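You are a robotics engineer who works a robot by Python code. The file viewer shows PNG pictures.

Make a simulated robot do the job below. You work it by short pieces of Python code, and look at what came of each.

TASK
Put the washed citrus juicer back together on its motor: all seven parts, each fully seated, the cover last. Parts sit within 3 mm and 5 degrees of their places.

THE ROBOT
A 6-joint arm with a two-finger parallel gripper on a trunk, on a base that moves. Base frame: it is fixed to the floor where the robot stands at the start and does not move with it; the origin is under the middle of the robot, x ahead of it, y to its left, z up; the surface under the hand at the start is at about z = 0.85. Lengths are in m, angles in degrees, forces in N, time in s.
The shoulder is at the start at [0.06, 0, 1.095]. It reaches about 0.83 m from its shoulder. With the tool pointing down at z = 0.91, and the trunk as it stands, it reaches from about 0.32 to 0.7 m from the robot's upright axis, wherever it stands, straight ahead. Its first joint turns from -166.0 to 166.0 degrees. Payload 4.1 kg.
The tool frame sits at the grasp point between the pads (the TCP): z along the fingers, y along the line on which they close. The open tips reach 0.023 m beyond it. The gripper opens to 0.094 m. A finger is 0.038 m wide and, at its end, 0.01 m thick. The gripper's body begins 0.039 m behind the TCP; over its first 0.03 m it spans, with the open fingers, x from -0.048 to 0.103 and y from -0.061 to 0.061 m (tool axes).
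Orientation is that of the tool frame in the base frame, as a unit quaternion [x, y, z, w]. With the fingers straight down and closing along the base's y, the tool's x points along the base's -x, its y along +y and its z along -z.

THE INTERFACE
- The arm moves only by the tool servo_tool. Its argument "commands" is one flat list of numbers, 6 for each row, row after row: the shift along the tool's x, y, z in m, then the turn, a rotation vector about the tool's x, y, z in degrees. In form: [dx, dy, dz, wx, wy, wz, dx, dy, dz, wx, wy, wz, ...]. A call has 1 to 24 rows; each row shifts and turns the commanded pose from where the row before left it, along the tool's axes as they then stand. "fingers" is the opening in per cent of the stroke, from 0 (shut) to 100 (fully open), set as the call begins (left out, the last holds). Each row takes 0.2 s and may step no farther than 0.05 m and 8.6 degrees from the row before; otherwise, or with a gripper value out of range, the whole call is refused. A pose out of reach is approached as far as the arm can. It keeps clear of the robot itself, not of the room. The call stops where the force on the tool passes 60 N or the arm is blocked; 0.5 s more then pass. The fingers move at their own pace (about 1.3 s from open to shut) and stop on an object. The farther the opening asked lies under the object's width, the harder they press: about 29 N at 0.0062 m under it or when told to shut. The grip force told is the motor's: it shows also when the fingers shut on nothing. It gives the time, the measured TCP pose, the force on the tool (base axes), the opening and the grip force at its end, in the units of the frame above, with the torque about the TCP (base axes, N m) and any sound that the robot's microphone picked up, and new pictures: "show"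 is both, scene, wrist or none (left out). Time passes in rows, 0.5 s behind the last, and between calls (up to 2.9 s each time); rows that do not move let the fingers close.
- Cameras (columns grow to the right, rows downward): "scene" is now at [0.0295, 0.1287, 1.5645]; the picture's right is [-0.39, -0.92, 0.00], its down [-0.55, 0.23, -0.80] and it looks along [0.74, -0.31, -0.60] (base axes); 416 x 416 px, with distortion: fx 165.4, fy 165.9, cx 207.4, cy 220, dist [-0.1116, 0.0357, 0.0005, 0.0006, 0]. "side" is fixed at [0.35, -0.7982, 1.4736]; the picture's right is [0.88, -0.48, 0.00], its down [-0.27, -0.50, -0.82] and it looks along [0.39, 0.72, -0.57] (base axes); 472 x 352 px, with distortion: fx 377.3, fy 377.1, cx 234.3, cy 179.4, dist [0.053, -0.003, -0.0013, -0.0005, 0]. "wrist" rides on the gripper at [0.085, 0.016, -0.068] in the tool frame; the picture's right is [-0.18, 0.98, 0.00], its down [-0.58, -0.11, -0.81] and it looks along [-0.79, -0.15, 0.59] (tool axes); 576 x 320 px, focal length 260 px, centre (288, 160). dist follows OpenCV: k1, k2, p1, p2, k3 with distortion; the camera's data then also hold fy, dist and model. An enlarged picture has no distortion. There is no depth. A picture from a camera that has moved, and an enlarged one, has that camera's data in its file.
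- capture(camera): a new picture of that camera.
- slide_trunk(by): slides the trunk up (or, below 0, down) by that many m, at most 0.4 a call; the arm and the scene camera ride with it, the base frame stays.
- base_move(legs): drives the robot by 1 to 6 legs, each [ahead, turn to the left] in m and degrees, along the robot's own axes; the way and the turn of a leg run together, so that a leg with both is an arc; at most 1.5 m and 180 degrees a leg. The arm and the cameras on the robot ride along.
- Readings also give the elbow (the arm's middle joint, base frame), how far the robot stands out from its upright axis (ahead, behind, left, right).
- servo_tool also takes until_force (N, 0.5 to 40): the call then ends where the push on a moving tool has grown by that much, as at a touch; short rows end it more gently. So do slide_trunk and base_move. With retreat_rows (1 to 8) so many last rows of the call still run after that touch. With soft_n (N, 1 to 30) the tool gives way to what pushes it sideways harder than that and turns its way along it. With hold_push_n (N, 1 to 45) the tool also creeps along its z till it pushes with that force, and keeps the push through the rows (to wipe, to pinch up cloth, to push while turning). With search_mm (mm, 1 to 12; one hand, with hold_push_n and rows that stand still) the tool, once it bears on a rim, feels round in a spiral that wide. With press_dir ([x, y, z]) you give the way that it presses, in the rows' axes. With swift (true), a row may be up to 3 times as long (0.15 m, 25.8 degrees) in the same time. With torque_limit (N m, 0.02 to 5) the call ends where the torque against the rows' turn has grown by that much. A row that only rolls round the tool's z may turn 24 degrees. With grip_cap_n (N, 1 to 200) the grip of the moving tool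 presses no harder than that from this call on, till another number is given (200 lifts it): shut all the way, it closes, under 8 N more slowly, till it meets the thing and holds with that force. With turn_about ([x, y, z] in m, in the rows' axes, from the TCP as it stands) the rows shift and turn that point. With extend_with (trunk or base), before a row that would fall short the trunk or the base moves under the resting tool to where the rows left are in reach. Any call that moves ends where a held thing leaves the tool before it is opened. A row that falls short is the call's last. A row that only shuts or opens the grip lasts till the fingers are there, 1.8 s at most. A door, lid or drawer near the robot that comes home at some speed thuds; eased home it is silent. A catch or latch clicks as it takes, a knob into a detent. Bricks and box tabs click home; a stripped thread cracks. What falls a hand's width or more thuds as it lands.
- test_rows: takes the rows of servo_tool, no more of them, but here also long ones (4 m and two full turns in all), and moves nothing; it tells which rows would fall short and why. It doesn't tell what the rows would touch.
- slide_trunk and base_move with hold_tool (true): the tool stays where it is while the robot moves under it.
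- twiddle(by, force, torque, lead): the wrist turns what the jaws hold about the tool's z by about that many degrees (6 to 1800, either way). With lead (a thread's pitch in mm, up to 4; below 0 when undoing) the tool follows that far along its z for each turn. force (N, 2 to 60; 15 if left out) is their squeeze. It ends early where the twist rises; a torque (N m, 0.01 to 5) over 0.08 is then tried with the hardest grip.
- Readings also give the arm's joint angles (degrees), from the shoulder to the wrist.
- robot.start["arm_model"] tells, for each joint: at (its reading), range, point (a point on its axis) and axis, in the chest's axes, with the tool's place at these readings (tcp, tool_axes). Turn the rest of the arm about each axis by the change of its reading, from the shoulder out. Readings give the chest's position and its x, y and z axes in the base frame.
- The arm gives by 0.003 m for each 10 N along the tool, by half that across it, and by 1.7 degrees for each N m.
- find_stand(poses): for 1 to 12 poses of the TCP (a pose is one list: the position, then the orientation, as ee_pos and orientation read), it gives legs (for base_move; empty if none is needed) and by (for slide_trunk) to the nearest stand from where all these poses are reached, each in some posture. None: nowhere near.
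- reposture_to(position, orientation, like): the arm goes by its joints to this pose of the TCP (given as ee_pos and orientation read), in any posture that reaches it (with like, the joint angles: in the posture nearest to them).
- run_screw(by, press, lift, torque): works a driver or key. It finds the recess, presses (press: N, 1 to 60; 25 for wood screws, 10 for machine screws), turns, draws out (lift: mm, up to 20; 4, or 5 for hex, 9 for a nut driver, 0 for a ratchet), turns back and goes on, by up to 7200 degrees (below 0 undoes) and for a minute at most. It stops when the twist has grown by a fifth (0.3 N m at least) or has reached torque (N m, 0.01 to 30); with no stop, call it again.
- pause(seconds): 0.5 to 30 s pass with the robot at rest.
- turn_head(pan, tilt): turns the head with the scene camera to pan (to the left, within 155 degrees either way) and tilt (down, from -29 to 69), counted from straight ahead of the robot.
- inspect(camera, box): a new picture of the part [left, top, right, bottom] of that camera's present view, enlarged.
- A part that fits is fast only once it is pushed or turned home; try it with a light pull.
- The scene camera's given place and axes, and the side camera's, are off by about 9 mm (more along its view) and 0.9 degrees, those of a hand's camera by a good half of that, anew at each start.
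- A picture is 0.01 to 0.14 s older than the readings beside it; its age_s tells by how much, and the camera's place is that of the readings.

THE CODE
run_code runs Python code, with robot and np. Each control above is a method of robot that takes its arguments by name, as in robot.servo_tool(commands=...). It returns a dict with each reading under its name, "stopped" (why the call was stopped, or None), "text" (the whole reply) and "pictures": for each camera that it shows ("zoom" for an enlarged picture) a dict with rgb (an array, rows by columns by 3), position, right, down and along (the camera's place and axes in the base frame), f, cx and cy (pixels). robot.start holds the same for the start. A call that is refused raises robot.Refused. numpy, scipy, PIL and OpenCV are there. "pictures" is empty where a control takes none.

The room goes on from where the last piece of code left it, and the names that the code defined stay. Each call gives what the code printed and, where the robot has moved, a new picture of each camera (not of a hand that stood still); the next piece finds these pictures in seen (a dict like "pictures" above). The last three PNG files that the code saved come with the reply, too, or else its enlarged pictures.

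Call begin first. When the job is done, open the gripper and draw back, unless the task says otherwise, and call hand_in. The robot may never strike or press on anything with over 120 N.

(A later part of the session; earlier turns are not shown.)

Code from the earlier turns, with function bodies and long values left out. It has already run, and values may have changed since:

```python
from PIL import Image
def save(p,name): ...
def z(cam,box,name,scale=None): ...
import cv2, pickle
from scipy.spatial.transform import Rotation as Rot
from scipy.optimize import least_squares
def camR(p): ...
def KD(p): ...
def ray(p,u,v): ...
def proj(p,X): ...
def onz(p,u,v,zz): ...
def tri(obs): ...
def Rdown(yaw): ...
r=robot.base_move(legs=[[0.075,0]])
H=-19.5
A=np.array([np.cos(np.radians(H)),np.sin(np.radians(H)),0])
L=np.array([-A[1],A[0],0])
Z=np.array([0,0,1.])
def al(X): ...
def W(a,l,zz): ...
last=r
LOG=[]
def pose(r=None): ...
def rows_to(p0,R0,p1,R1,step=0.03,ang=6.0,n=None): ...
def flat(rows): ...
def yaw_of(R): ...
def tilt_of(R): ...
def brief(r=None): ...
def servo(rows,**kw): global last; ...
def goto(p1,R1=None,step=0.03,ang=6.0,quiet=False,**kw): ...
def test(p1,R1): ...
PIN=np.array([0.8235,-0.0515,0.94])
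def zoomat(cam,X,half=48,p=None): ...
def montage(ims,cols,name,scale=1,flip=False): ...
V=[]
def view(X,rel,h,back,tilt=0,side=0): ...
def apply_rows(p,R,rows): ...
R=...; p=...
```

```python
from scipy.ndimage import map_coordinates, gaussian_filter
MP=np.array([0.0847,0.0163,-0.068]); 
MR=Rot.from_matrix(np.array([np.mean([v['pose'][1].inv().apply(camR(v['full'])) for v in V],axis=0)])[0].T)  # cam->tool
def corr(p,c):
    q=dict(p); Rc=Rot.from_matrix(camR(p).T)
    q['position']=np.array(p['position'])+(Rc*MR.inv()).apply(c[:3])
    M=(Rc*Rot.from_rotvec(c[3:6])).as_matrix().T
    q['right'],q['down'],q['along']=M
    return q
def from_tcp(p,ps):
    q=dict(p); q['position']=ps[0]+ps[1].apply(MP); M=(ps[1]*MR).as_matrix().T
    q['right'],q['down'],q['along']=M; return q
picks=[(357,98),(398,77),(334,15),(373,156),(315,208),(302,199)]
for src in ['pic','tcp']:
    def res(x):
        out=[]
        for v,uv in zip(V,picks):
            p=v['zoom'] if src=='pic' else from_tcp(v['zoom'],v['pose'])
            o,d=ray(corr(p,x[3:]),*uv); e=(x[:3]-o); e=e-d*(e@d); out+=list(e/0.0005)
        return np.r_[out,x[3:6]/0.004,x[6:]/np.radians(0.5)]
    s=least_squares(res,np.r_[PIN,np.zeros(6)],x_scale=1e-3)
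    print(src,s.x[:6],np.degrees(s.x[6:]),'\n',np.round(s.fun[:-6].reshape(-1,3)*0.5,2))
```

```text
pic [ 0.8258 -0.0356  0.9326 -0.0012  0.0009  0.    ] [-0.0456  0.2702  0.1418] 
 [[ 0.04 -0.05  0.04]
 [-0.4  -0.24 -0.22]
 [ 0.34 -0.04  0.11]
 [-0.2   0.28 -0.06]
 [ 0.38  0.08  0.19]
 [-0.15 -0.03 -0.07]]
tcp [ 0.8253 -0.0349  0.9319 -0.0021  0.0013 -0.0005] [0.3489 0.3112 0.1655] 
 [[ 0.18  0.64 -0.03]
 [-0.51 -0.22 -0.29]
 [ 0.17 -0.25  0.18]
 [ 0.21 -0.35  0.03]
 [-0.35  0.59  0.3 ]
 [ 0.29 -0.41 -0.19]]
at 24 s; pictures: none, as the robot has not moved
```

```python
def circ(c,r,n=72,a0=0,a1=360,R=None):
    t=np.radians(np.linspace(a0,a1,n,endpoint=False))
    P=np.c_[r*np.cos(t),r*np.sin(t),0*t]
    if R is not None: P=R.apply(P)
    return np.array(c)+P
def pproj(p,X):
    if 'dist' in p: return proj(p,X)
    Xc=(np.atleast_2d(X)-p['position'])@camR(p).T
    return np.c_[p['f']*Xc[:,0]/Xc[:,2]+p['cx'],p['f']*Xc[:,1]/Xc[:,2]+p['cy']]
def find_edges(p,uv,nrm,s=4,sig=0.7,ch=None,pol=0):
    img=np.asarray(p['rgb'],float)
    if ch is not None: img=(img@np.array(ch,float))[...,None]
    img=gaussian_filter(img,(sig,sig,0))
    h,w=img.shape[:2]
    t=np.arange(-s,s+0.01,0.25)
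    U=uv[:,None,:]+t[None,:,None]*nrm[:,None,:]
    ok=((U[...,0]>1)&(U[...,0]<w-2)&(U[...,1]>1)&(U[...,1]<h-2)).all(1)
    prof=np.stack([map_coordinates(img[...,k],[U[...,1],U[...,0]],order=3,mode='nearest') for k in range(img.shape[2])],-1)
    g=np.gradient(prof,0.25,axis=1)
    G=np.linalg.norm(g,axis=-1) if pol==0 else pol*g.sum(-1)
    i=np.argmax(G[:,1:-1],1)+1; k=np.arange(len(uv))
    a,b,c=G[k,i-1],G[k,i],G[k,i+1]
    ok&=(b>=a)&(b>=c)
    off=t[i]+0.25*0.5*(a-c)/np.minimum(a-2*b+c,-1e-9)
    return uv+off[:,None]*nrm,ok,b
def normals(uv):
    tg=np.roll(uv,-1,0)-np.roll(uv,1,0); tg/=np.linalg.norm(tg,axis=1)[:,None]+1e-12
    n=np.c_[tg[:,1],-tg[:,0]]
    if np.mean(np.sum(n*(uv-uv.mean(0)),1))<0: n=-n
    return n
def draw(p,curves,scale=1,pts=None,col=(255,0,0)):
    im=np.ascontiguousarray(np.asarray(p['rgb']).astype(np.uint8))
    if scale!=1: im=cv2.resize(im,None,fx=scale,fy=scale,interpolation=cv2.INTER_CUBIC)
    cols=[(255,0,0),(0,255,0),(0,80,255),(255,0,255),(0,255,255),(255,255,0)]
    for j,C in enumerate(curves):
        uv=(pproj(p,C)+0.5)*scale-0.5
        for u,v in uv:
            if abs(u)<5000 and abs(v)<5000: cv2.circle(im,(int(round(u)),int(round(v))),1,cols[j%6],-1)
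    if pts is not None:
        for u,v in (np.array(pts)+0.5)*scale-0.5: cv2.circle(im,(int(round(u)),int(round(v))),1,(0,255,255),-1)
    return im
CAL=np.r_[-0.0012,0.0009,0,np.radians([-0.0456,0.2702,0.1418])]
PIN=np.array([0.8258,-0.0356,0.9326])
p0=corr(V[0]['full'],CAL)
for zz in [0.92,0.925,0.93]:
    print(zz,[np.round(np.linalg.norm((onz(p0,*uv,zz)-PIN)[:2]),4) for uv in [(246,50),(382,45),(314,111)]])
print({k:v for k,v in V[1]['zoom'].items() if k!='rgb'})
```

```text
0.92 [np.float64(0.0706), np.float64(0.0708), np.float64(0.0727)]
0.925 [np.float64(0.0704), np.float64(0.0697), np.float64(0.068)]
0.93 [np.float64(0.0702), np.float64(0.0688), np.float64(0.0633)]
{'position': array([0.7142, 0.0091, 1.0896]), 'right': array([0.5016, 0.865 , 0.0014]), 'down': array([ 0.5109, -0.2975,  0.8066]), 'along': array([ 0.6981, -0.4039, -0.5912]), 'f': 1557.0, 'cx': 270.0, 'cy': 547.0, 'age_s': 0.128}
at 24 s; pictures: none, as the robot has not moved
```

```python
def finger_mask(uv):  # True where not covered by open fingers in the full wrist image
    polyL=np.array([[150,90],[174,88],[210,143],[203,205],[70,330],[0,330],[75,215],[112,150]],np.float32)
    polyR=np.array([[388,50],[418,50],[460,100],[515,175],[576,330],[390,330],[378,125]],np.float32)
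    return np.array([cv2.pointPolygonTest(polyL,(float(u),float(v)),True)<-3 and cv2.pointPolygonTest(polyR,(float(u),float(v)),True)<-3 and v<178 for u,v in uv])
x=np.r_[PIN,0.924,0.0700,CAL]
for it in range(3):
    E=[]
    for v in V:
        p=corr(v['full'],x[5:]); C=circ([x[0],x[1],x[3]],x[4],120); uv=pproj(p,C); n=normals(uv)
        m,ok,g=find_edges(p,uv,n,s=2 if it else 2.5,sig=0.5,pol=-1); ok&=finger_mask(uv)&(g>15)
        E.append((m,n,ok))
    def res(x,split=False):
        out=[];o2=[]
        for v,uv,(m,n,ok) in zip(V,picks,E):
            o2+=list((pproj(corr(v['zoom'],x[5:]),x[:3])[0]-uv)/1.5)
            q=pproj(corr(v['full'],x[5:]),circ([x[0],x[1],x[3]],x[4],120))
            out.append(np.sum((q-m)*n,1)[ok]/1.0)
        if split: return out,o2
        return np.r_[np.concatenate(out),o2,x[5:8]/0.004,x[8:]/np.radians(0.5)]
    s=least_squares(res,x,x_scale=1e-3,loss='soft_l1'); x=s.x
    o,o2=res(x,True)
    print(x[:8],np.degrees(x[8:]),[round(float(np.std(a)),2) for a in o],np.round(np.array(o2)*1.5,1))
cov=np.linalg.inv(s.jac.T@s.jac); print(np.sqrt(np.diag(cov))*1000)
montage([draw(corr(v['full'],x[5:]),[circ([x[0],x[1],x[3]],x[4],60)],2)[:320,300:900] for v in V],2,'a.png')
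```

```text
[ 0.8258 -0.0357  0.9324  0.9232  0.0705 -0.0015  0.0004  0.0003] [0.0506 0.3058 0.4592] [0.19, 0.41, 0.3, 0.42, 0.22, 0.15] [-2.7  1.1 -4.9 -2.5  0.6  2.4  0.8 -1.3 -3.2  1.9 -1.4 -0.6]
[ 0.8258 -0.0357  0.9325  0.9233  0.0705 -0.0015  0.0004  0.0003] [0.0481 0.3128 0.467 ] [0.16, 0.4, 0.31, 0.41, 0.23, 0.19] [-2.8  1.1 -4.8 -2.5  0.7  2.5  0.8 -1.3 -3.1  1.9 -1.5 -0.6]
[ 0.8258 -0.0357  0.9325  0.9233  0.0705 -0.0015  0.0004  0.0003] [0.0482 0.3125 0.4673] [0.16, 0.4, 0.31, 0.41, 0.23, 0.19] [-2.8  1.1 -4.8 -2.5  0.7  2.5  0.8 -1.3 -3.1  1.9 -1.5 -0.6]
[0.1141 0.1144 3.9889 3.9883 0.3207 0.7809 0.4285 3.9206 1.5962 2.758  3.98  ]
at 24 s; pictures: a.png
```

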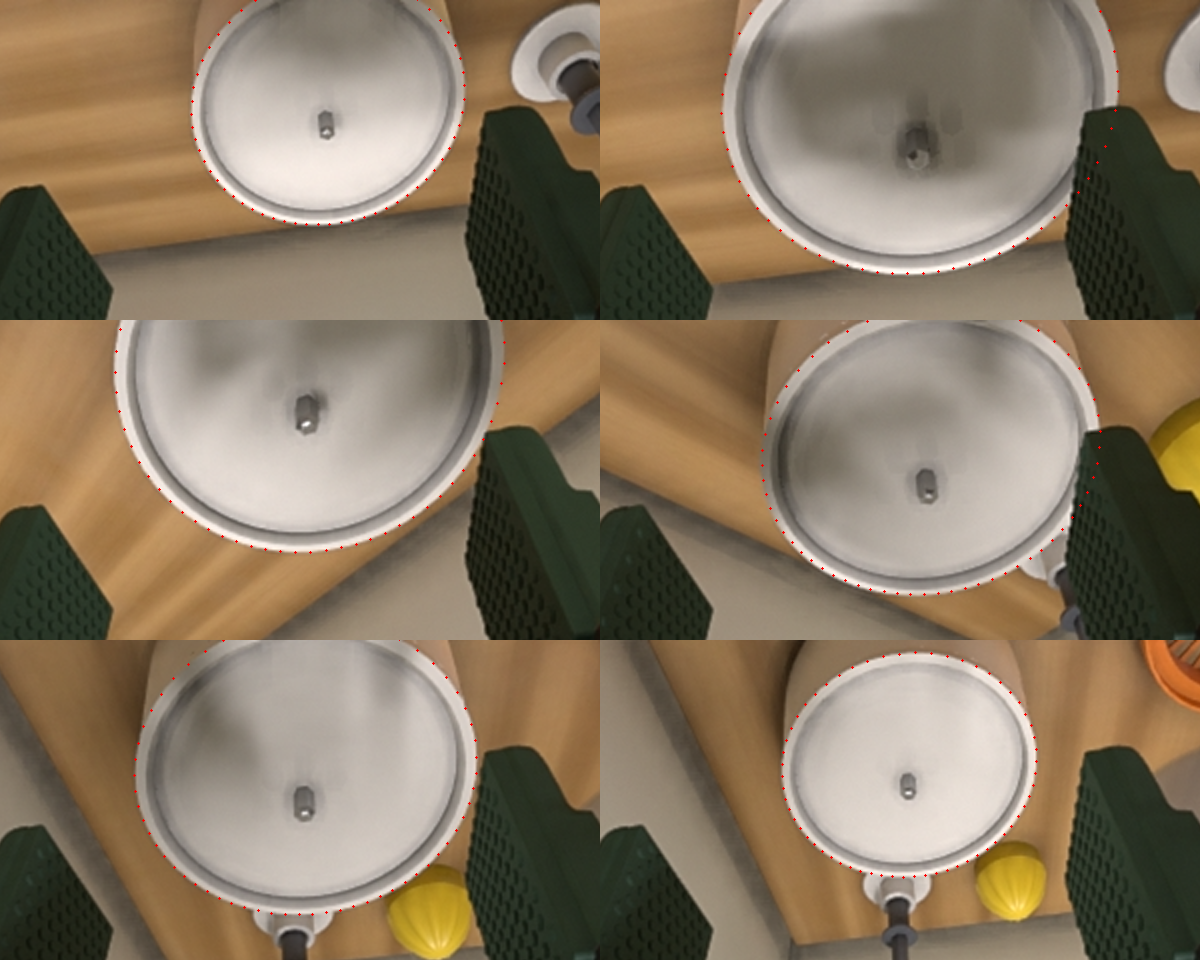

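```python
_fe=find_edges
def find_edges(p,uv,nrm,**kw):
    m,ok,b=_fe(p,uv-0.5,nrm,**kw); return m+0.5,ok,b
def draw(p,curves,scale=1,pts=None):
    im=np.ascontiguousarray(np.asarray(p['rgb']).astype(np.uint8))
    if scale!=1: im=cv2.resize(im,None,fx=scale,fy=scale,interpolation=cv2.INTER_CUBIC)
    cols=[(255,0,0),(0,255,0),(0,80,255),(255,0,255),(0,255,255),(255,255,0)]
    for j,C in enumerate(curves):
        uv=pproj(p,C)*scale-0.5
        for u,v in uv:
            if abs(u)<5000 and abs(v)<5000: cv2.circle(im,(int(round(u)),int(round(v))),1,cols[j%6],-1)
    if pts is not None:
        for u,v in np.array(pts)*scale-0.5: cv2.circle(im,(int(round(u)),int(round(v))),1,(0,255,255),-1)
    return im
def view2(X,R,h,back,side=0):
    p=X+R.apply([back,side,-h]); 
    t=test(p,R)
    if 'every row' not in t: print(t); return
    goto(p,R); servo([[0]*6]*2)
    f=robot.capture(camera='wrist')['pictures']['wrist']
    zz=zoomat('wrist',X,48,f)
    V.append(dict(full=f,zoom=zz,pose=pose(),cmd=(p,R),r={k:v for k,v in last.items() if k!='pictures'}))
view2(PIN,Rdown(H+90)*Rot.from_euler('y',-20,degrees=True),0.14,0.05)
view2(PIN,Rdown(H)*Rot.from_euler('y',-25,degrees=True),0.14,0.05)
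R=Rdown(H)*Rot.from_euler('x',-25,degrees=True); print(al(R.apply([0,0,-1])))
if al(R.apply([0,0,-1]))[1]>0: R=Rdown(H)*Rot.from_euler('x',25,degrees=True)
view2(PIN,R,0.14,0.06)
view2(PIN,Rdown(H)*Rot.from_euler('y',18,degrees=True),0.11,0.085)
montage([v['full'] for v in V[6:]],2,'a.png'); montage([v['zoom'] for v in V[6:]],2,'b.png')
```

```text
p [ 0.7925 -0.1256  1.048 ] yaw 70.43 tilt [ 6.65 18.36] F [0.0, -0.4, -0.3] T [0.0, 0.04, -0.03] gap 0.0941 gf 0.0 stop None []
p [ 0.7277 -0.0003  1.0395] yaw -19.16 tilt [23.27 -7.89] F [0.6, 0.0, -0.2] T [0.0, -0.04, -0.03] gap 0.0941 gf 0.0 stop None []
[ 0.     -0.4226  0.9063]
p [ 0.7493 -0.0726  1.0598] yaw -19.48 tilt [ 7.71 22.97] F [-0.3, -0.4, -0.2] T [-0.04, 0.0, 0.01] gap 0.0941 gf 0.0 stop None []
p [ 0.781  -0.0207  1.0625] yaw -20.13 tilt [-16.71   5.6 ] F [1.2, 0.4, -0.9] T [-0.04, 0.01, 0.0] gap 0.0941 gf 0.2 stop None []
at 34 s; pictures: scene, wrist, side, a.png, b.png
```

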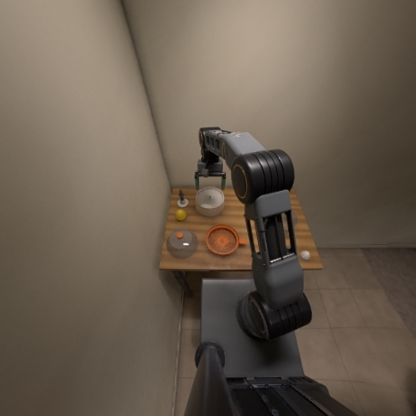

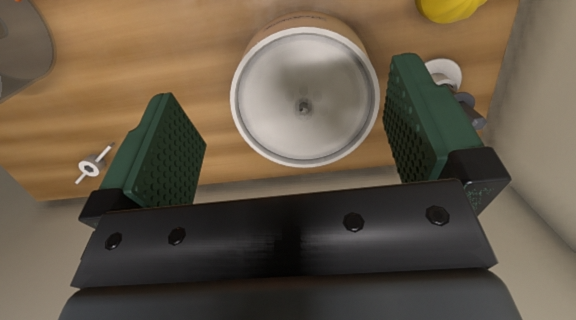

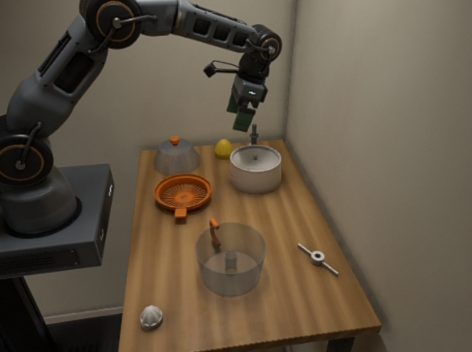

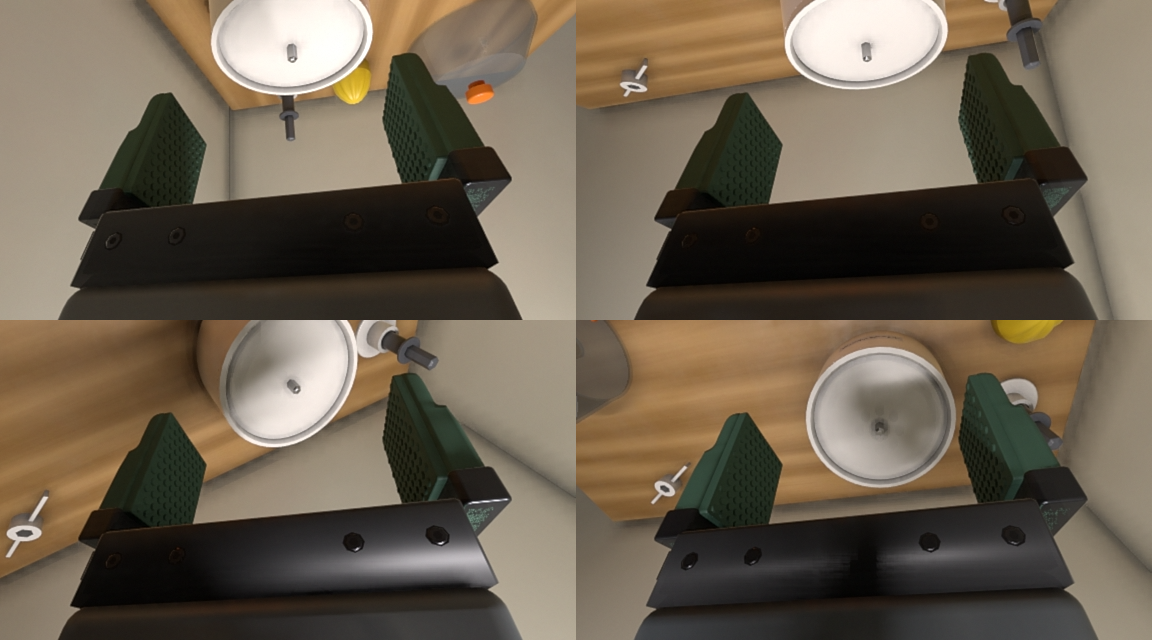

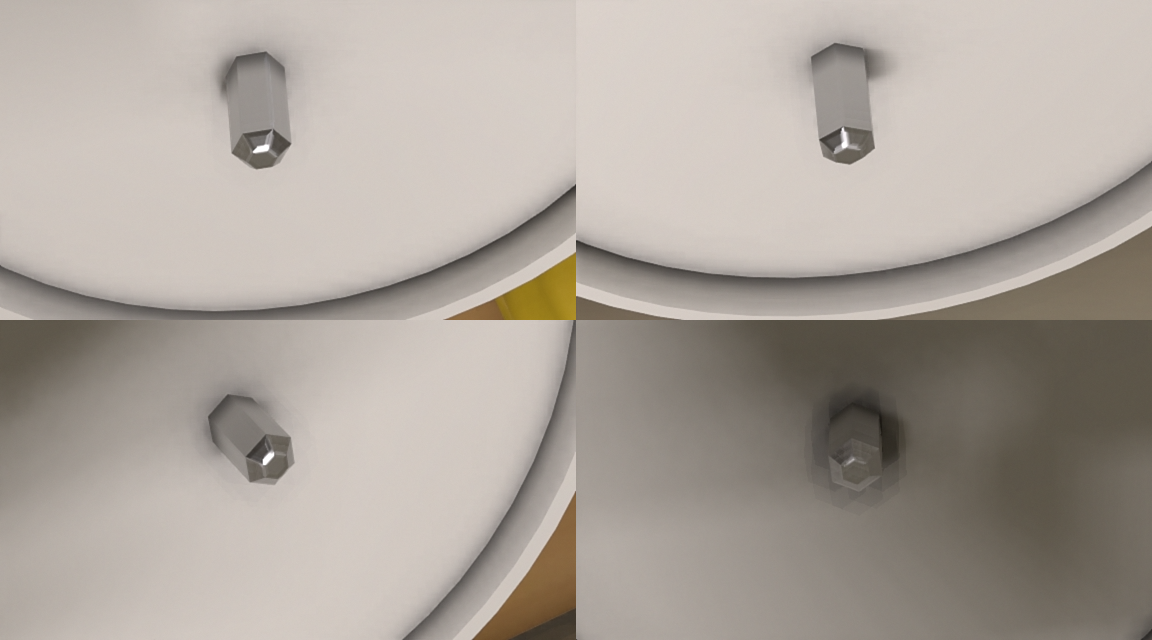

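```python
picks=picks[:6]+[(262,156),(271,152),(273,143),(280,147)]
nV=len(V)
x=np.r_[x[:11],np.zeros(6*nV)]
def cv_(v,key,x,i): return corr(corr(v[key],x[5:11]),x[11+6*i:17+6*i])
for it in range(3):
    E=[]
    for i,v in enumerate(V):
        p=cv_(v,'full',x,i); C=circ([x[0],x[1],x[3]],x[4],120); uv=pproj(p,C); n=normals(uv)
        m,ok,g=find_edges(p,uv,n,s=1.5 if it else 2.5,sig=0.5,pol=-1); ok&=finger_mask(uv)&(g>15)
        E.append((m,n,ok))
    def res(x,split=False):
        out=[];o2=[]
        for i,(v,uv,(m,n,ok)) in enumerate(zip(V,picks,E)):
            o2+=list((pproj(cv_(v,'zoom',x,i),x[:3])[0]-uv)/1.5)
            q=pproj(cv_(v,'full',x,i),circ([x[0],x[1],x[3]],x[4],120))
            out.append(np.sum((q-m)*n,1)[ok]/0.4)
        if split: return out,o2
        N=x[11:].reshape(-1,6)
        return np.r_[np.concatenate(out),o2,x[5:8]/0.004,x[8:11]/np.radians(0.5),N[:,:3].ravel()/0.0003,N[:,3:].ravel()/np.radians(0.08)]
    s=least_squares(res,x,x_scale=1e-3,loss='soft_l1'); x=s.x
    o,o2=res(x,True)
    print(x[:8]*1000,np.degrees(x[8:11]),[round(float(np.std(a)*0.4),2) for a in o],np.round(np.array(o2)*1.5,1))
cov=np.linalg.inv(s.jac.T@s.jac); print(np.sqrt(np.diag(cov))[:11]*1000)
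N=x[11:].reshape(-1,6); print(np.c_[N[:,:3]*1000,np.degrees(N[:,3:])].round(2))
CAL=x[5:11].copy(); PIN=x[:3].copy(); XB=x.copy()
# hexagon vertices of the pin (chamfer base)
hv={6:[(242,133),(276,129),(291,143),(280,165),(250,168),(232,153)],8:[(266,114),(290,116),(294,143),(276,164),(250,163),(246,137)],1:[(392,35),(426,46),(430,80),(399,97),(367,87),(361,53)]}
for i,pts in hv.items():
    p=cv_(V[i],'zoom',x,i)
    P=np.array([onz(p,*uv,PIN[2]-0.002) for uv in pts]); c=P.mean(0); d=P-c
    print(i,(c-PIN)*1000,np.linalg.norm(d,axis=1)*1000,np.degrees(np.arctan2(d[:,1],d[:,0]))%60)
for i,uv in [(6,(266,52)),(6,(237,56)),(7,(259,43)),(7,(287,48))]:
    o,d=ray(cv_(V[i],'zoom',x,i),*uv)
    for zz in [0.914,0.915,0.916,0.917]: print(i,zz,np.linalg.norm((o+d*(zz-o[2])/d[2]-PIN)[:2]).round(4),end='; ')
    print()
```

```text
[826.0198 -35.2007 934.2692 925.8679  70.492   -2.9606   1.1604  -3.2905] [0.4401 0.1825 0.2778] [0.12, 0.1, 0.12, 0.19, 0.39, 0.32, 0.1, 0.1, 0.42, 0.09] [-0.5 -0.2 -1.3 -2.6  0.2 -1.9 -0.6 -1.  -0.6 -0.8  0.5 -0.9  0.4  1.4  1.1  1.5  1.5  2.1 -0.9  2.3]
[825.9728 -35.2397 934.25   925.8581  70.4731  -2.9855   1.1133  -3.2323] [0.4455 0.1845 0.2748] [0.12, 0.1, 0.11, 0.2, 0.19, 0.11, 0.1, 0.1, 0.18, 0.13] [-0.5 -0.2 -1.3 -2.7  0.2 -2.  -0.6 -1.  -0.4 -0.6  0.6 -1.   0.4  1.4  1.   1.4  1.6  2.  -0.9  2.4]
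[825.9726 -35.2404 934.2516 925.8596  70.4729  -2.9874   1.1121  -3.2343] [0.4459 0.1847 0.2747] [0.12, 0.1, 0.11, 0.2, 0.19, 0.11, 0.1, 0.1, 0.18, 0.13] [-0.5 -0.2 -1.3 -2.7  0.2 -2.  -0.6 -1.  -0.4 -0.7  0.6 -1.   0.4  1.4  1.   1.4  1.6  2.  -0.9  2.4]
[0.2775 0.23   0.7374 0.725  0.3086 0.7095 0.5631 0.9914 1.1055 2.7487 1.8491]
[[-0.12 -0.05  0.06 -0.01 -0.    0.02]
 [ 0.91 -0.09 -0.1   0.02 -0.04 -0.02]
 [ 0.13  0.08  0.19  0.04  0.   -0.01]
 [-0.37  0.09  0.7   0.03  0.04  0.02]
 [ 0.17 -0.28 -0.21 -0.05 -0.08 -0.01]
 [ 0.02 -0.12 -0.21 -0.08 -0.04 -0.01]
 [ 0.01  0.53  0.18  0.06  0.18  0.03]
 [-0.01  0.09 -0.33 -0.02  0.01 -0.04]
 [ 0.    0.26 -0.63 -0.02  0.07  0.03]
 [-0.42 -0.43  0.58  0.01 -0.06 -0.  ]]
6 [ 0.2167  0.5334 -2.    ] [4.807  4.6769 4.4673 4.9023 4.6378 4.5412] [39.4526 34.9546 42.5981 36.2898 38.5935 38.2792]
8 [ 0.2793  0.1287 -2.    ] [4.5353 4.578  4.4402 4.538  4.6703 4.4578] [39.7393 42.7833 38.4694 42.759  40.7743 39.9802]
1 [ 0.3279 -0.1571 -2.    ] [4.5557 4.5301 4.7643 4.5265 4.4917 4.7785] [39.3431 40.2083 35.4753 38.5604 41.1315 35.4091]
6 0.914 0.0024; 6 0.915 0.0019; 6 0.916 0.0021; 6 0.917 0.0027; 
6 0.914 0.0031; 6 0.915 0.0026; 6 0.916 0.0026; 6 0.917 0.0031; 
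7 0.914 0.0022; 7 0.915 0.0008; 7 0.916 0.0007; 7 0.917 0.002; 
7 0.914 0.0057; 7 0.915 0.0048; 7 0.916 0.0041; 7 0.917 0.0039;
at 34 s; pictures: none, as the robot has not moved
```

```python
def C_(p): return corr(p,CAL)
F=[C_(v['full']) for v in V]
print('spindle top',al(tri([(F[0],462,74),(F[1],1102-576,92),(F[5],876-576,805-640),(F[6],290.5,137),(F[7],1032-576,64),(F[8],432,363-320)])[0]),tri([(F[0],462,74),(F[1],1102-576,92),(F[5],876-576,805-640),(F[6],290.5,137),(F[7],1032-576,64),(F[8],432,363-320)]))
print('stirrer',tri([(F[0],107,116),(F[1],631-576,134),(F[2],207,506-320),(F[7],633-576,86),(F[8],23,533-320),(F[9],664-576,488-320)]))
X=tri([(F[4],237,808-640),(F[5],823-576,792-640),(F[6],231,109)]);print('table corner',X,al(X[0]))
# wall corner vertical line: intersect bearings
def bearing(p,u,v):
    o,d=ray(p,u,v); return o[:2],d[:2]/np.linalg.norm(d[:2])
B=[bearing(F[6],231,170),bearing(F[7],1100-576,260),bearing(F[0],560,240),bearing(F[8],560,475-320),bearing(F[5],818-576,830-640)]
Aa=sum(np.eye(2)-np.outer(d,d) for o,d in B); bb=sum((np.eye(2)-np.outer(d,d))@o for o,d in B); c=np.linalg.solve(Aa,bb); print('wall corner',al([*c,0]),[np.linalg.norm((np.eye(2)-np.outer(d,d))@(c-o)).round(4) for o,d in B])
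print('knob',tri([(F[4],513,789-640),(F[6],481,96)]))
print('yellow tip',tri([(F[3],1045-576,412-320),(F[5],934-576,774-640),(F[6],353,101)]))
print(al(PIN))
```

```text
spindle top [0.818  0.3893 0.9471] (array([0.901 , 0.0939, 0.9471]), [0.0009, 0.0016, 0.0015, 0.001, 0.001, 0.0006])
stirrer (array([ 0.7803, -0.3725,  0.8667]), [0.0014, 0.0023, 0.0011, 0.0003, 0.0006, 0.0012])
table corner (array([1.0318, 0.1173, 0.8499]), [0.0007, 0.001, 0.0016]) [0.9335 0.4549 0.8499]
wall corner [0.9425 0.4786 0.    ] [np.float64(0.0019), np.float64(0.0008), np.float64(0.0042), np.float64(0.0077), np.float64(0.0011)]
knob (array([0.6673, 0.1455, 0.9374]), [0.0001, 0.0001])
yellow tip (array([0.811 , 0.1223, 0.9049]), [0.0025, 0.0032, 0.0022])
[0.7904 0.2425 0.9343]
at 34 s; pictures: none, as the robot has not moved
```

```python
OB={}
def look(name,X,R,h,back,side=0,halves=(100,)):
    X=np.array(X,float)
    p=X+R.apply([back,side,-h]); 
    t=test(p,R)
    if 'every row' not in t: print(t); return
    goto(p,R); servo([[0]*6]*2)
    f=C_(robot.capture(camera='wrist')['pictures']['wrist'])
    zs=[C_(zoomat('wrist',X,hh,f)) for hh in halves]
    OB.setdefault(name,[]).append([f]+zs)
goto([0.70,-0.1,1.12],Rdown(H))
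JUG=[0.603,-0.305,0.895]
look('jug',JUG,Rdown(H),0.19,0.11,halves=(130,48))
look('jug',JUG,Rdown(H-70),0.19,0.11,halves=(130,48))
look('jug',JUG,Rdown(H+60),0.19,0.11,halves=(130,48))
montage([k for o in OB['jug'] for k in o[:2]],2,'a.png')
```

```text
p [ 0.6992 -0.1019  1.119 ] yaw -19.45 tilt [ 0.09 -0.13] F [0.1, 0.1, 0.0] T [0.01, 0.0, 0.01] gap 0.0941 gf 0.1 stop None []
p [ 0.4979 -0.2627  1.0843] yaw -19.45 tilt [0.15 0.21] F [0.0, 0.3, 0.7] T [0.0, 0.0, -0.04] gap 0.0941 gf 0.1 stop None []
p [ 0.6015 -0.1965  1.0826] yaw -89.51 tilt [0.24 0.08] F [0.0, 0.3, 0.7] T [0.01, 0.01, 0.0] gap 0.0941 gf 0.1 stop None []
p [ 0.5228 -0.3768  1.0869] yaw 40.39 tilt [-0.29  0.14] F [0.6, 0.5, 0.7] T [0.04, 0.02, 0.02] gap 0.0941 gf 0.1 stop None []
at 47 s; pictures: scene, wrist, side, a.png
```

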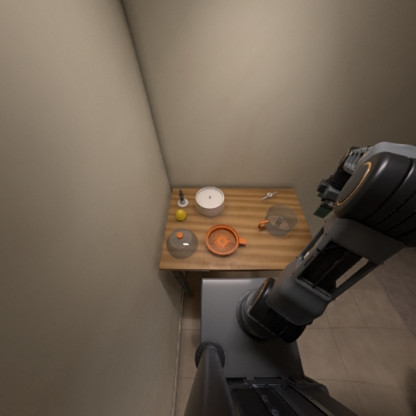

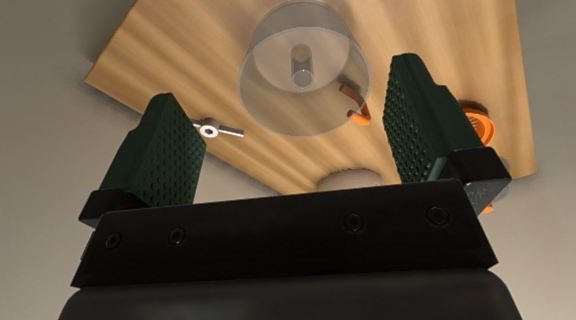

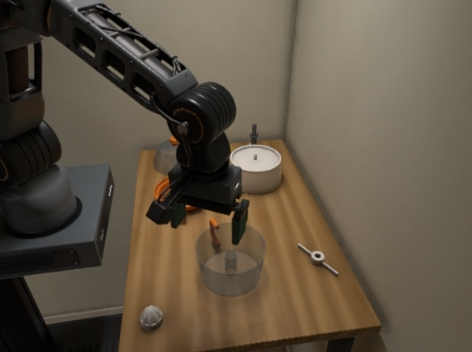

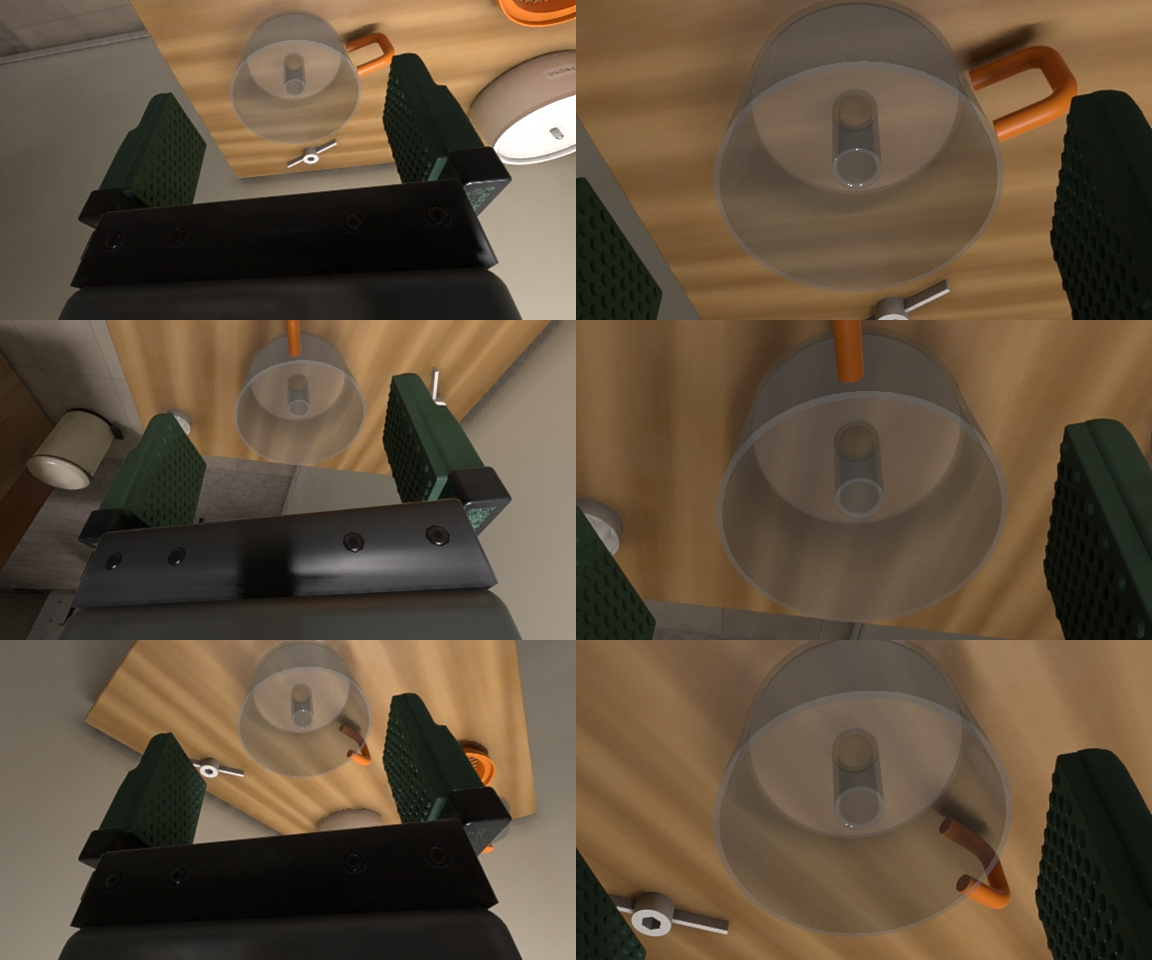

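```python
def fit_circ_picks(obs,x0,fix={}):
    x0=np.array(x0,float); free=[i for i in range(4) if i not in fix]
    for i,v in fix.items(): x0[i]=v
    def res(y):
        x=x0.copy(); x[free]=y; out=[]
        for p,pts in obs:
            for uv in pts:
                o,d=ray(p,*uv); P=o+d*(x[2]-o[2])/d[2]; out.append((np.linalg.norm(P[:2]-x[:2])-x[3])*1000)
        return out
    s=least_squares(res,x0[free],x_scale=1e-3); x0[free]=s.x
    return x0,np.round(s.fun,1)
def fit_circ_edges(pics,x0,s=3,pol=0,ch=None,thr=2,fix={},mask=None,sig=1.0,n=120,its=3,verbose=True):
    x=np.array(x0,float); free=[i for i in range(4) if i not in fix]
    for i,v in fix.items(): x[i]=v
    for it in range(its):
        E=[]
        for k,p in enumerate(pics):
            C=circ(x[:3],x[3],n); uv=pproj(p,C); nn=normals(uv)
            m,ok,g=find_edges(p,uv,nn,s=s if it==0 else max(2,s*0.6),pol=pol,ch=ch,sig=sig); ok&=g>thr
            if mask is not None: ok&=mask(k,p,C,uv)
            E.append((m,nn,ok))
        def res(y):
            xx=x.copy(); xx[free]=y
            return np.concatenate([np.sum((pproj(p,circ(xx[:3],xx[3],n))-m)*nn,1)[ok] for p,(m,nn,ok) in zip(pics,E)])
        r_=least_squares(res,x[free],x_scale=1e-3,loss='cauchy',f_scale=0.7); x[free]=r_.x
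    if verbose: print('circle',np.round(x*1000,1),'n',len(r_.fun),'mad px %.2f'%np.median(abs(r_.fun)))
    return x
J=[o[1] for o in OB['jug']]
print(tri([(J[0],280,167),(J[1],283,177),(J[2],283,166)]))
print(tri([(J[0],278,111),(J[1],281,121),(J[2],279,111)]))
rim,e=fit_circ_picks([(J[0],[(138,178),(427,172),(284,61),(279,291)]),(J[1],[(143,187),(431,185),(286,72),(280,301)]),(J[2],[(140,180),(436,170),(290,51),(275,296)])],[0.6,-0.3,0.93,0.07]); print(rim,e)
rim=fit_circ_edges(J,rim,s=2)
bot,e=fit_circ_picks([(J[0],[(276,2),(215,25)]),(J[1],[(215,35),(340,28)]),(J[2],[(215,22),(340,18)])],[rim[0],rim[1],0.85,0.06],fix={0:rim[0],1:rim[1],2:0.85}); print(bot,e)
montage([draw(p,[circ(rim[:3],rim[3]),circ(bot[:3],bot[3]),circ([rim[0],rim[1],0.895],0.013,24)]) for p in J]+[o[2] for o in OB['jug']],3,'a.png')
```

```text
(array([ 0.6004, -0.3088,  0.9036]), [0.0012, 0.0005, 0.0016])
(array([ 0.6007, -0.3089,  0.8511]), [0.0014, 0.0002, 0.0015])
[ 0.6005 -0.3082  0.9298  0.0722] [ 0.7 -0.2  1.7 -1.5 -0.7 -0.2 -0.6  0.1  0.5 -0.8 -0.7  1.9]
circle [ 600.  -308.8  929.6   72.6] n 275 mad px 0.54
[ 0.6    -0.3088  0.85    0.0598] [ 2.   1.   1.1  0.6 -0.9 -3.8]
at 47 s; pictures: a.png
```

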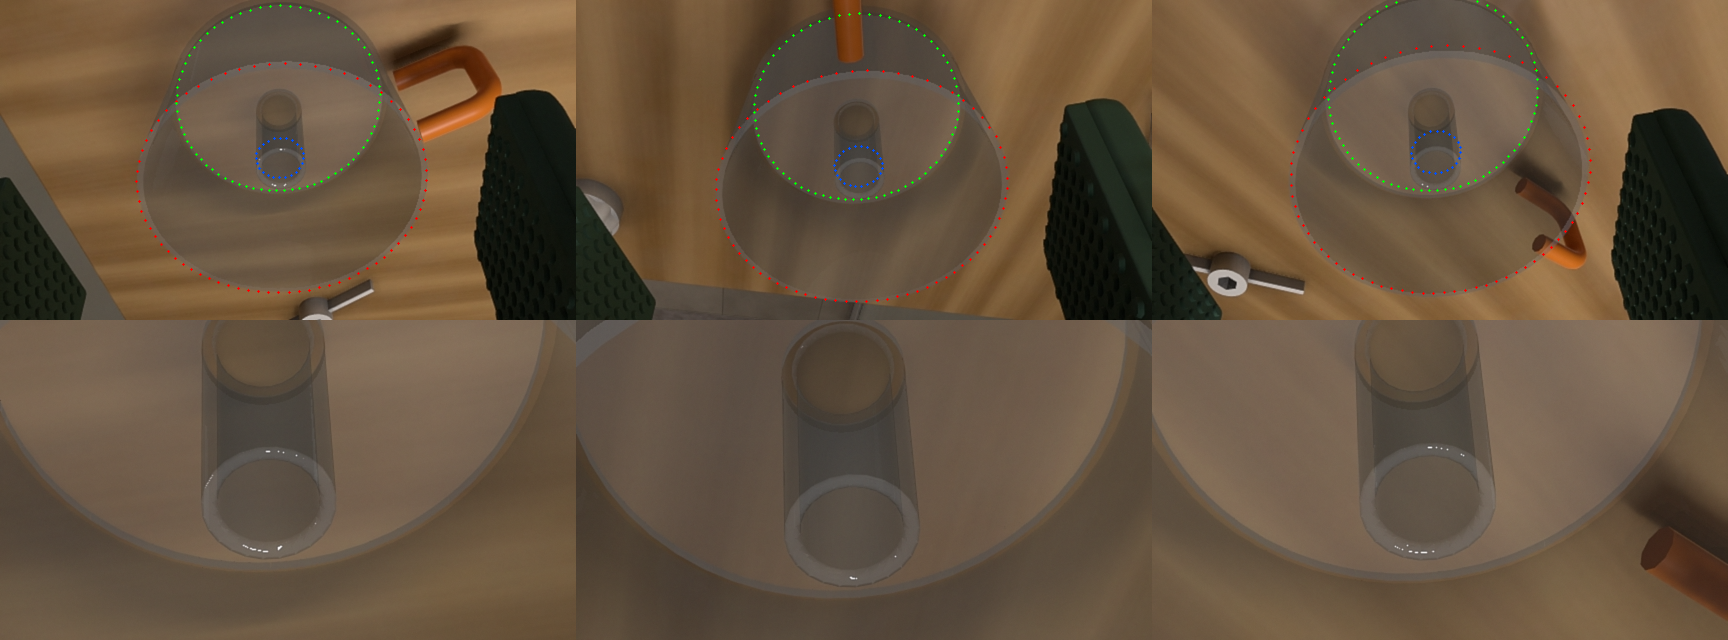

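```python
JUGC=np.array([0.6002,-0.3088])
ST=[0.7803,-0.3725,0.866]
look('stir',ST,Rdown(H-10),0.14,0.07,halves=(64,))
look('stir',ST,Rdown(H-70),0.14,0.06,halves=(64,))
SC=[0.421,-0.338,0.87]
goto([0.6,-0.3,1.06],Rdown(H-70),quiet=True)
look('small',SC,Rdown(H-70),0.13,0.06,halves=(48,))
look('small',SC,Rdown(H-130),0.13,0.06,halves=(48,))
montage([k for o in OB['stir']+OB['small'] for k in o[:2]],2,'a.png')
```

```text
p [ 0.7178 -0.3387  1.0061] yaw -29.66 tilt [-0.03 -0.11] F [-0.4, 0.3, 0.6] T [0.01, -0.03, -0.02] gap 0.0941 gf 0.1 stop None []
p [ 0.7811 -0.3125  1.0061] yaw -89.68 tilt [-0.65 -0.  ] F [0.2, 0.6, 0.6] T [0.02, 0.0, 0.02] gap 0.0941 gf 0.0 stop None []
p [ 0.4219 -0.2792  1.0018] yaw -89.43 tilt [0.16 0.  ] F [-0.3, -0.1, -0.8] T [-0.06, -0.05, -0.03] gap 0.0941 gf 0.0 stop None []
p [ 0.4719 -0.3084  0.9954] yaw -149.73 tilt [0.11 0.03] F [0.6, -0.2, 0.0] T [0.02, -0.02, 0.02] gap 0.0941 gf 0.0 stop None []
at 60 s; pictures: scene, wrist, side, a.png
```

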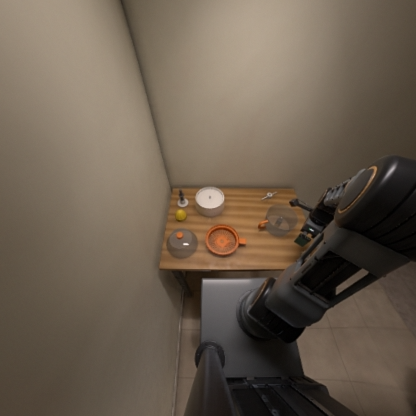

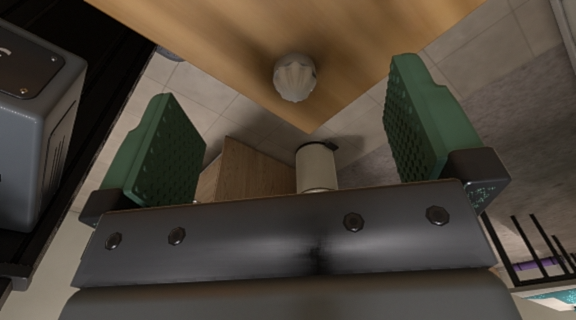

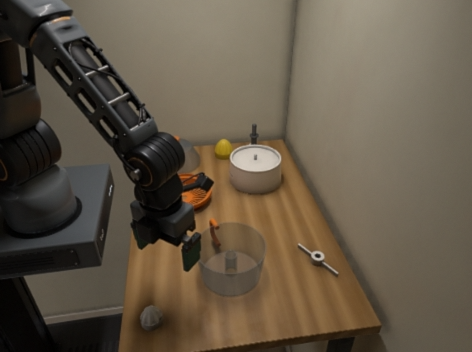

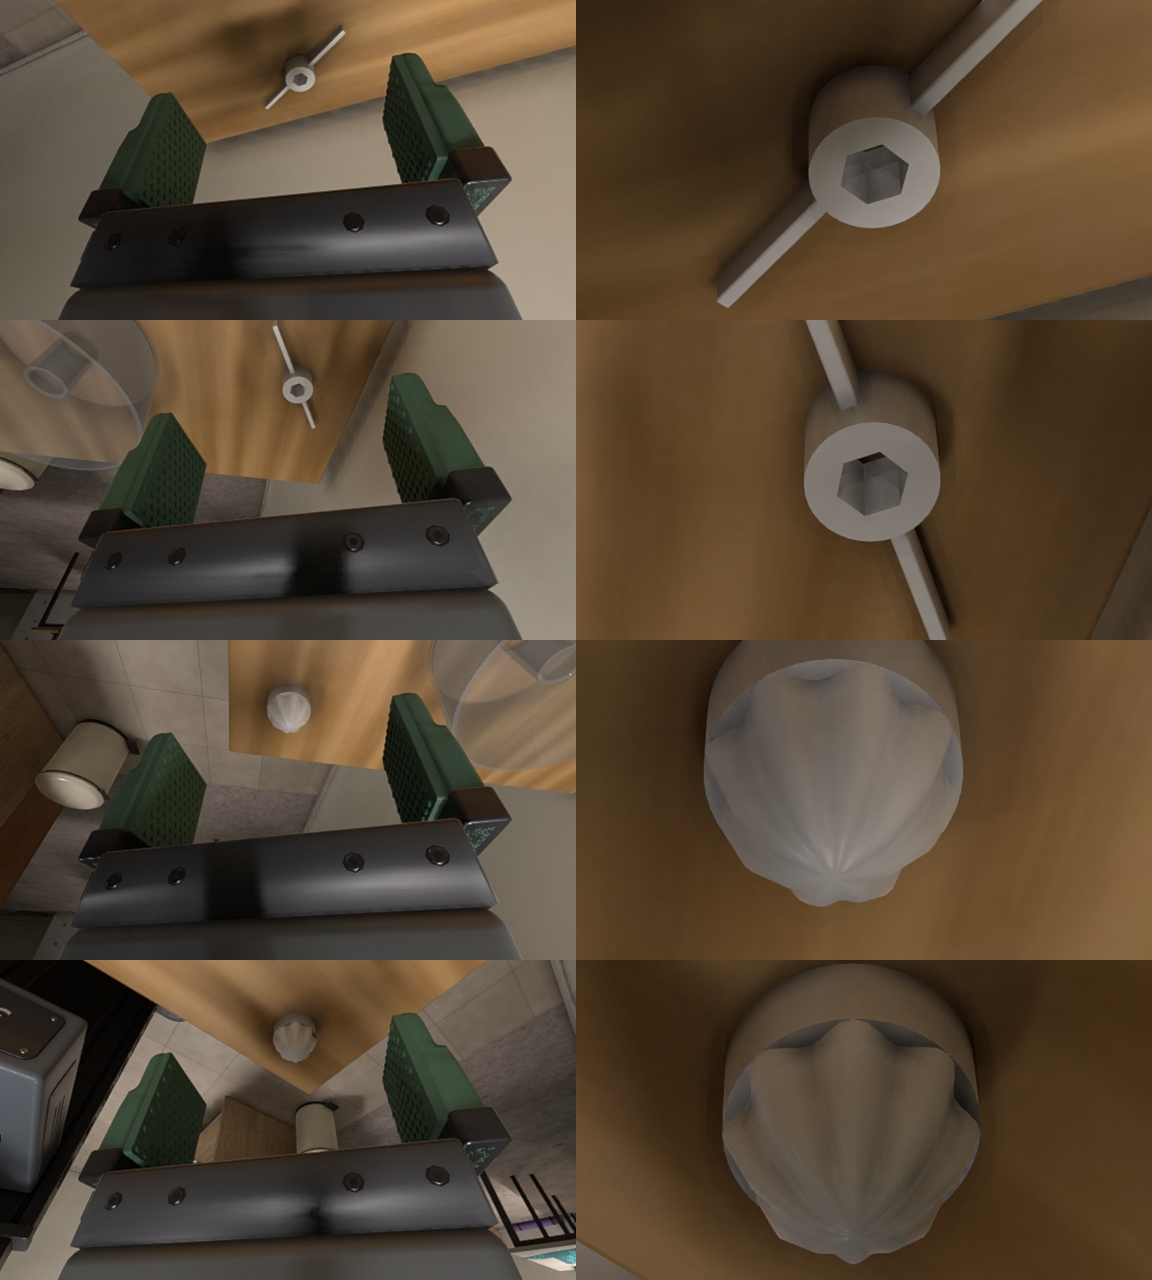

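```python
goto([0.55,-0.2,1.08],Rdown(H-60),quiet=True)
SR=[0.615,-0.025,0.865]
look('str',SR,Rdown(H-50),0.19,0.10,halves=(130,))
look('str',SR,Rdown(H+20),0.19,0.10,halves=(130,))
look('str',SR,Rdown(H+100),0.19,0.10,halves=(130,))
CV=[0.667,0.1455,0.91]
look('cover',CV,Rdown(H+100),0.16,0.10,halves=(130,))
look('cover',CV,Rdown(H+30),0.16,0.09,halves=(130,))
montage([o[1] for o in OB['str']],2,'a.png',1.4); montage([o[1] for o in OB['cover']],2,'b.png',1.4)
```

```text
p [0.5777 0.0648 1.0542] yaw -69.48 tilt [-0.38  0.26] F [-0.4, -0.2, -0.1] T [-0.01, -0.02, 0.0] gap 0.0941 gf 0.0 stop None []
p [ 0.517  -0.0224  1.058 ] yaw 0.80 tilt [0. 0.] F [0.1, 0.3, 0.5] T [0.0, 0.0, 0.03] gap 0.0941 gf 0.0 stop None []
p [ 0.5956 -0.1258  1.0541] yaw 80.34 tilt [-0.05  0.41] F [0.6, 0.9, -0.9] T [-0.02, 0.0, 0.03] gap 0.0941 gf 0.1 stop None []
p [0.6499 0.048  1.0704] yaw 80.18 tilt [ 0.13 -0.34] F [0.5, -0.4, -0.6] T [0.02, 0.03, -0.01] gap 0.0941 gf 0.1 stop None []
p [0.5805 0.1291 1.069 ] yaw 10.44 tilt [ 0.13 -0.22] F [0.0, 0.3, 0.5] T [0.0, 0.0, 0.02] gap 0.0941 gf 0.0 stop None []
at 79 s; pictures: scene, wrist, side, a.png, b.png
```

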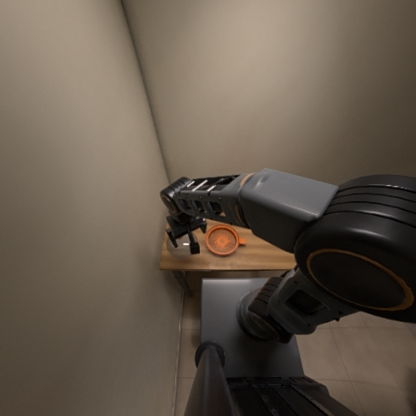

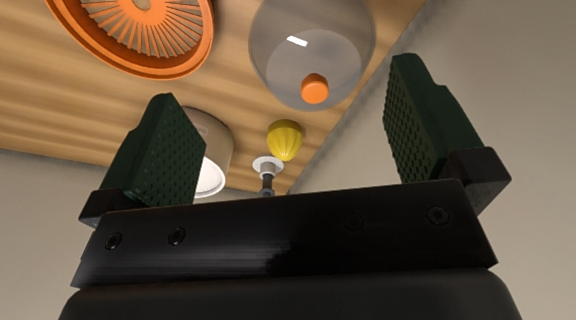

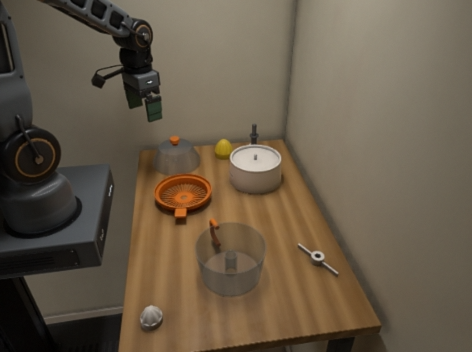

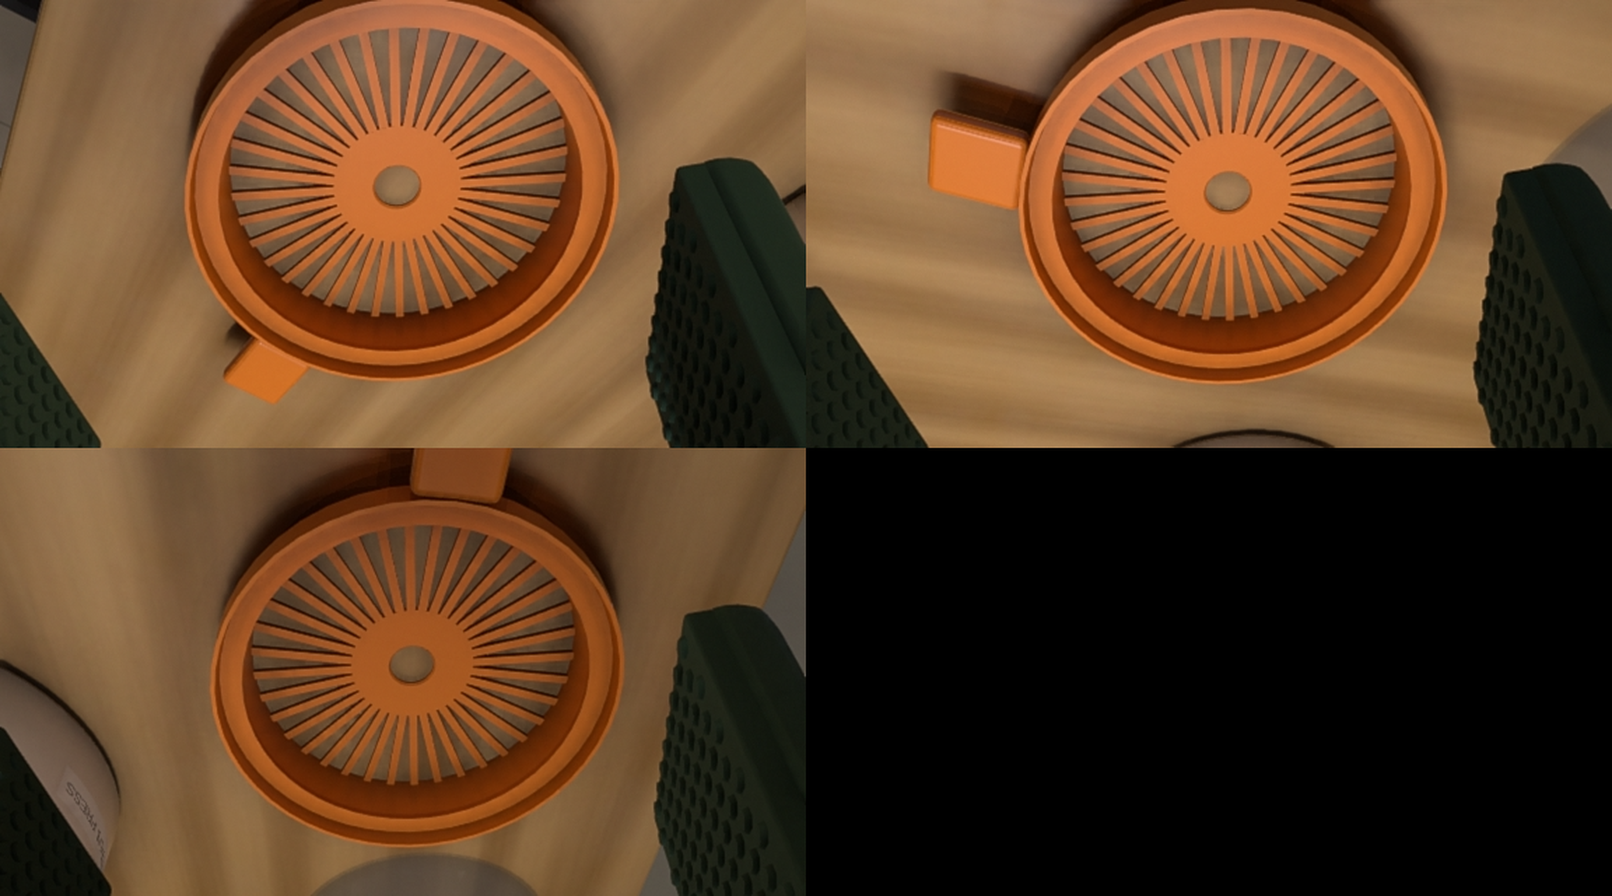

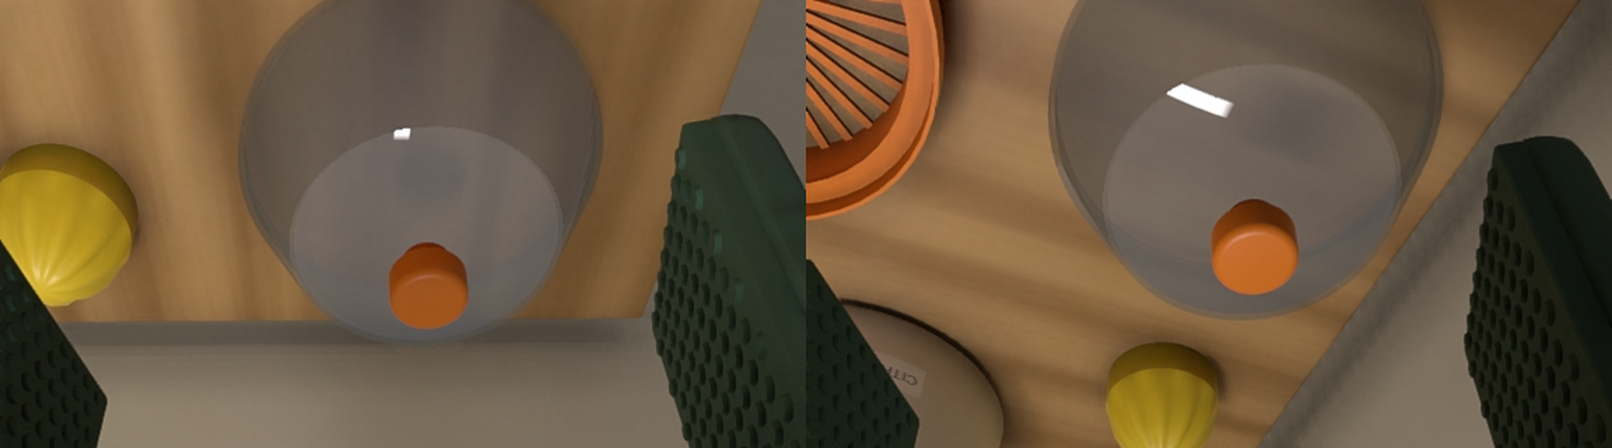

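```python
SP=[0.901,0.0939,0.925]
YC=[0.811,0.1223,0.88]
look('yellow',YC,Rdown(H+30),0.16,0.08,halves=(64,))
look('spindle',SP,Rdown(H+30),0.12,0.09,halves=(100,48))
look('yellow',YC,Rdown(H+95),0.16,0.08,halves=(64,))
look('spindle',SP,Rdown(H+95),0.12,0.08,halves=(100,48))
montage([o[1] for o in OB['yellow']],2,'a.png',1.4); montage([k for o in OB['spindle'] for k in o[1:]],2,'b.png',1.4)
```

```text
p [0.7326 0.1075 1.0418] yaw 10.56 tilt [-0.15  0.33] F [-0.4, -0.6, 0.0] T [-0.01, -0.03, 0.0] gap 0.0941 gf 0.0 stop None []
p [0.8122 0.0799 1.0431] yaw 10.44 tilt [-0.22 -0.13] F [-0.2, 0.0, 0.4] T [-0.02, -0.01, 0.0] gap 0.0941 gf 0.1 stop None []
p [0.7916 0.0434 1.04  ] yaw 75.37 tilt [ 0.14 -0.18] F [0.2, 0.3, 0.6] T [-0.02, -0.05, 0.05] gap 0.0941 gf 0.1 stop None []
p [0.8802 0.0184 1.0446] yaw 75.78 tilt [-0.25 -0.05] F [-0.8, 0.2, 0.4] T [0.0, 0.02, -0.02] gap 0.0941 gf 0.2 stop None []
at 87 s; pictures: scene, wrist, side, a.png, b.png
```

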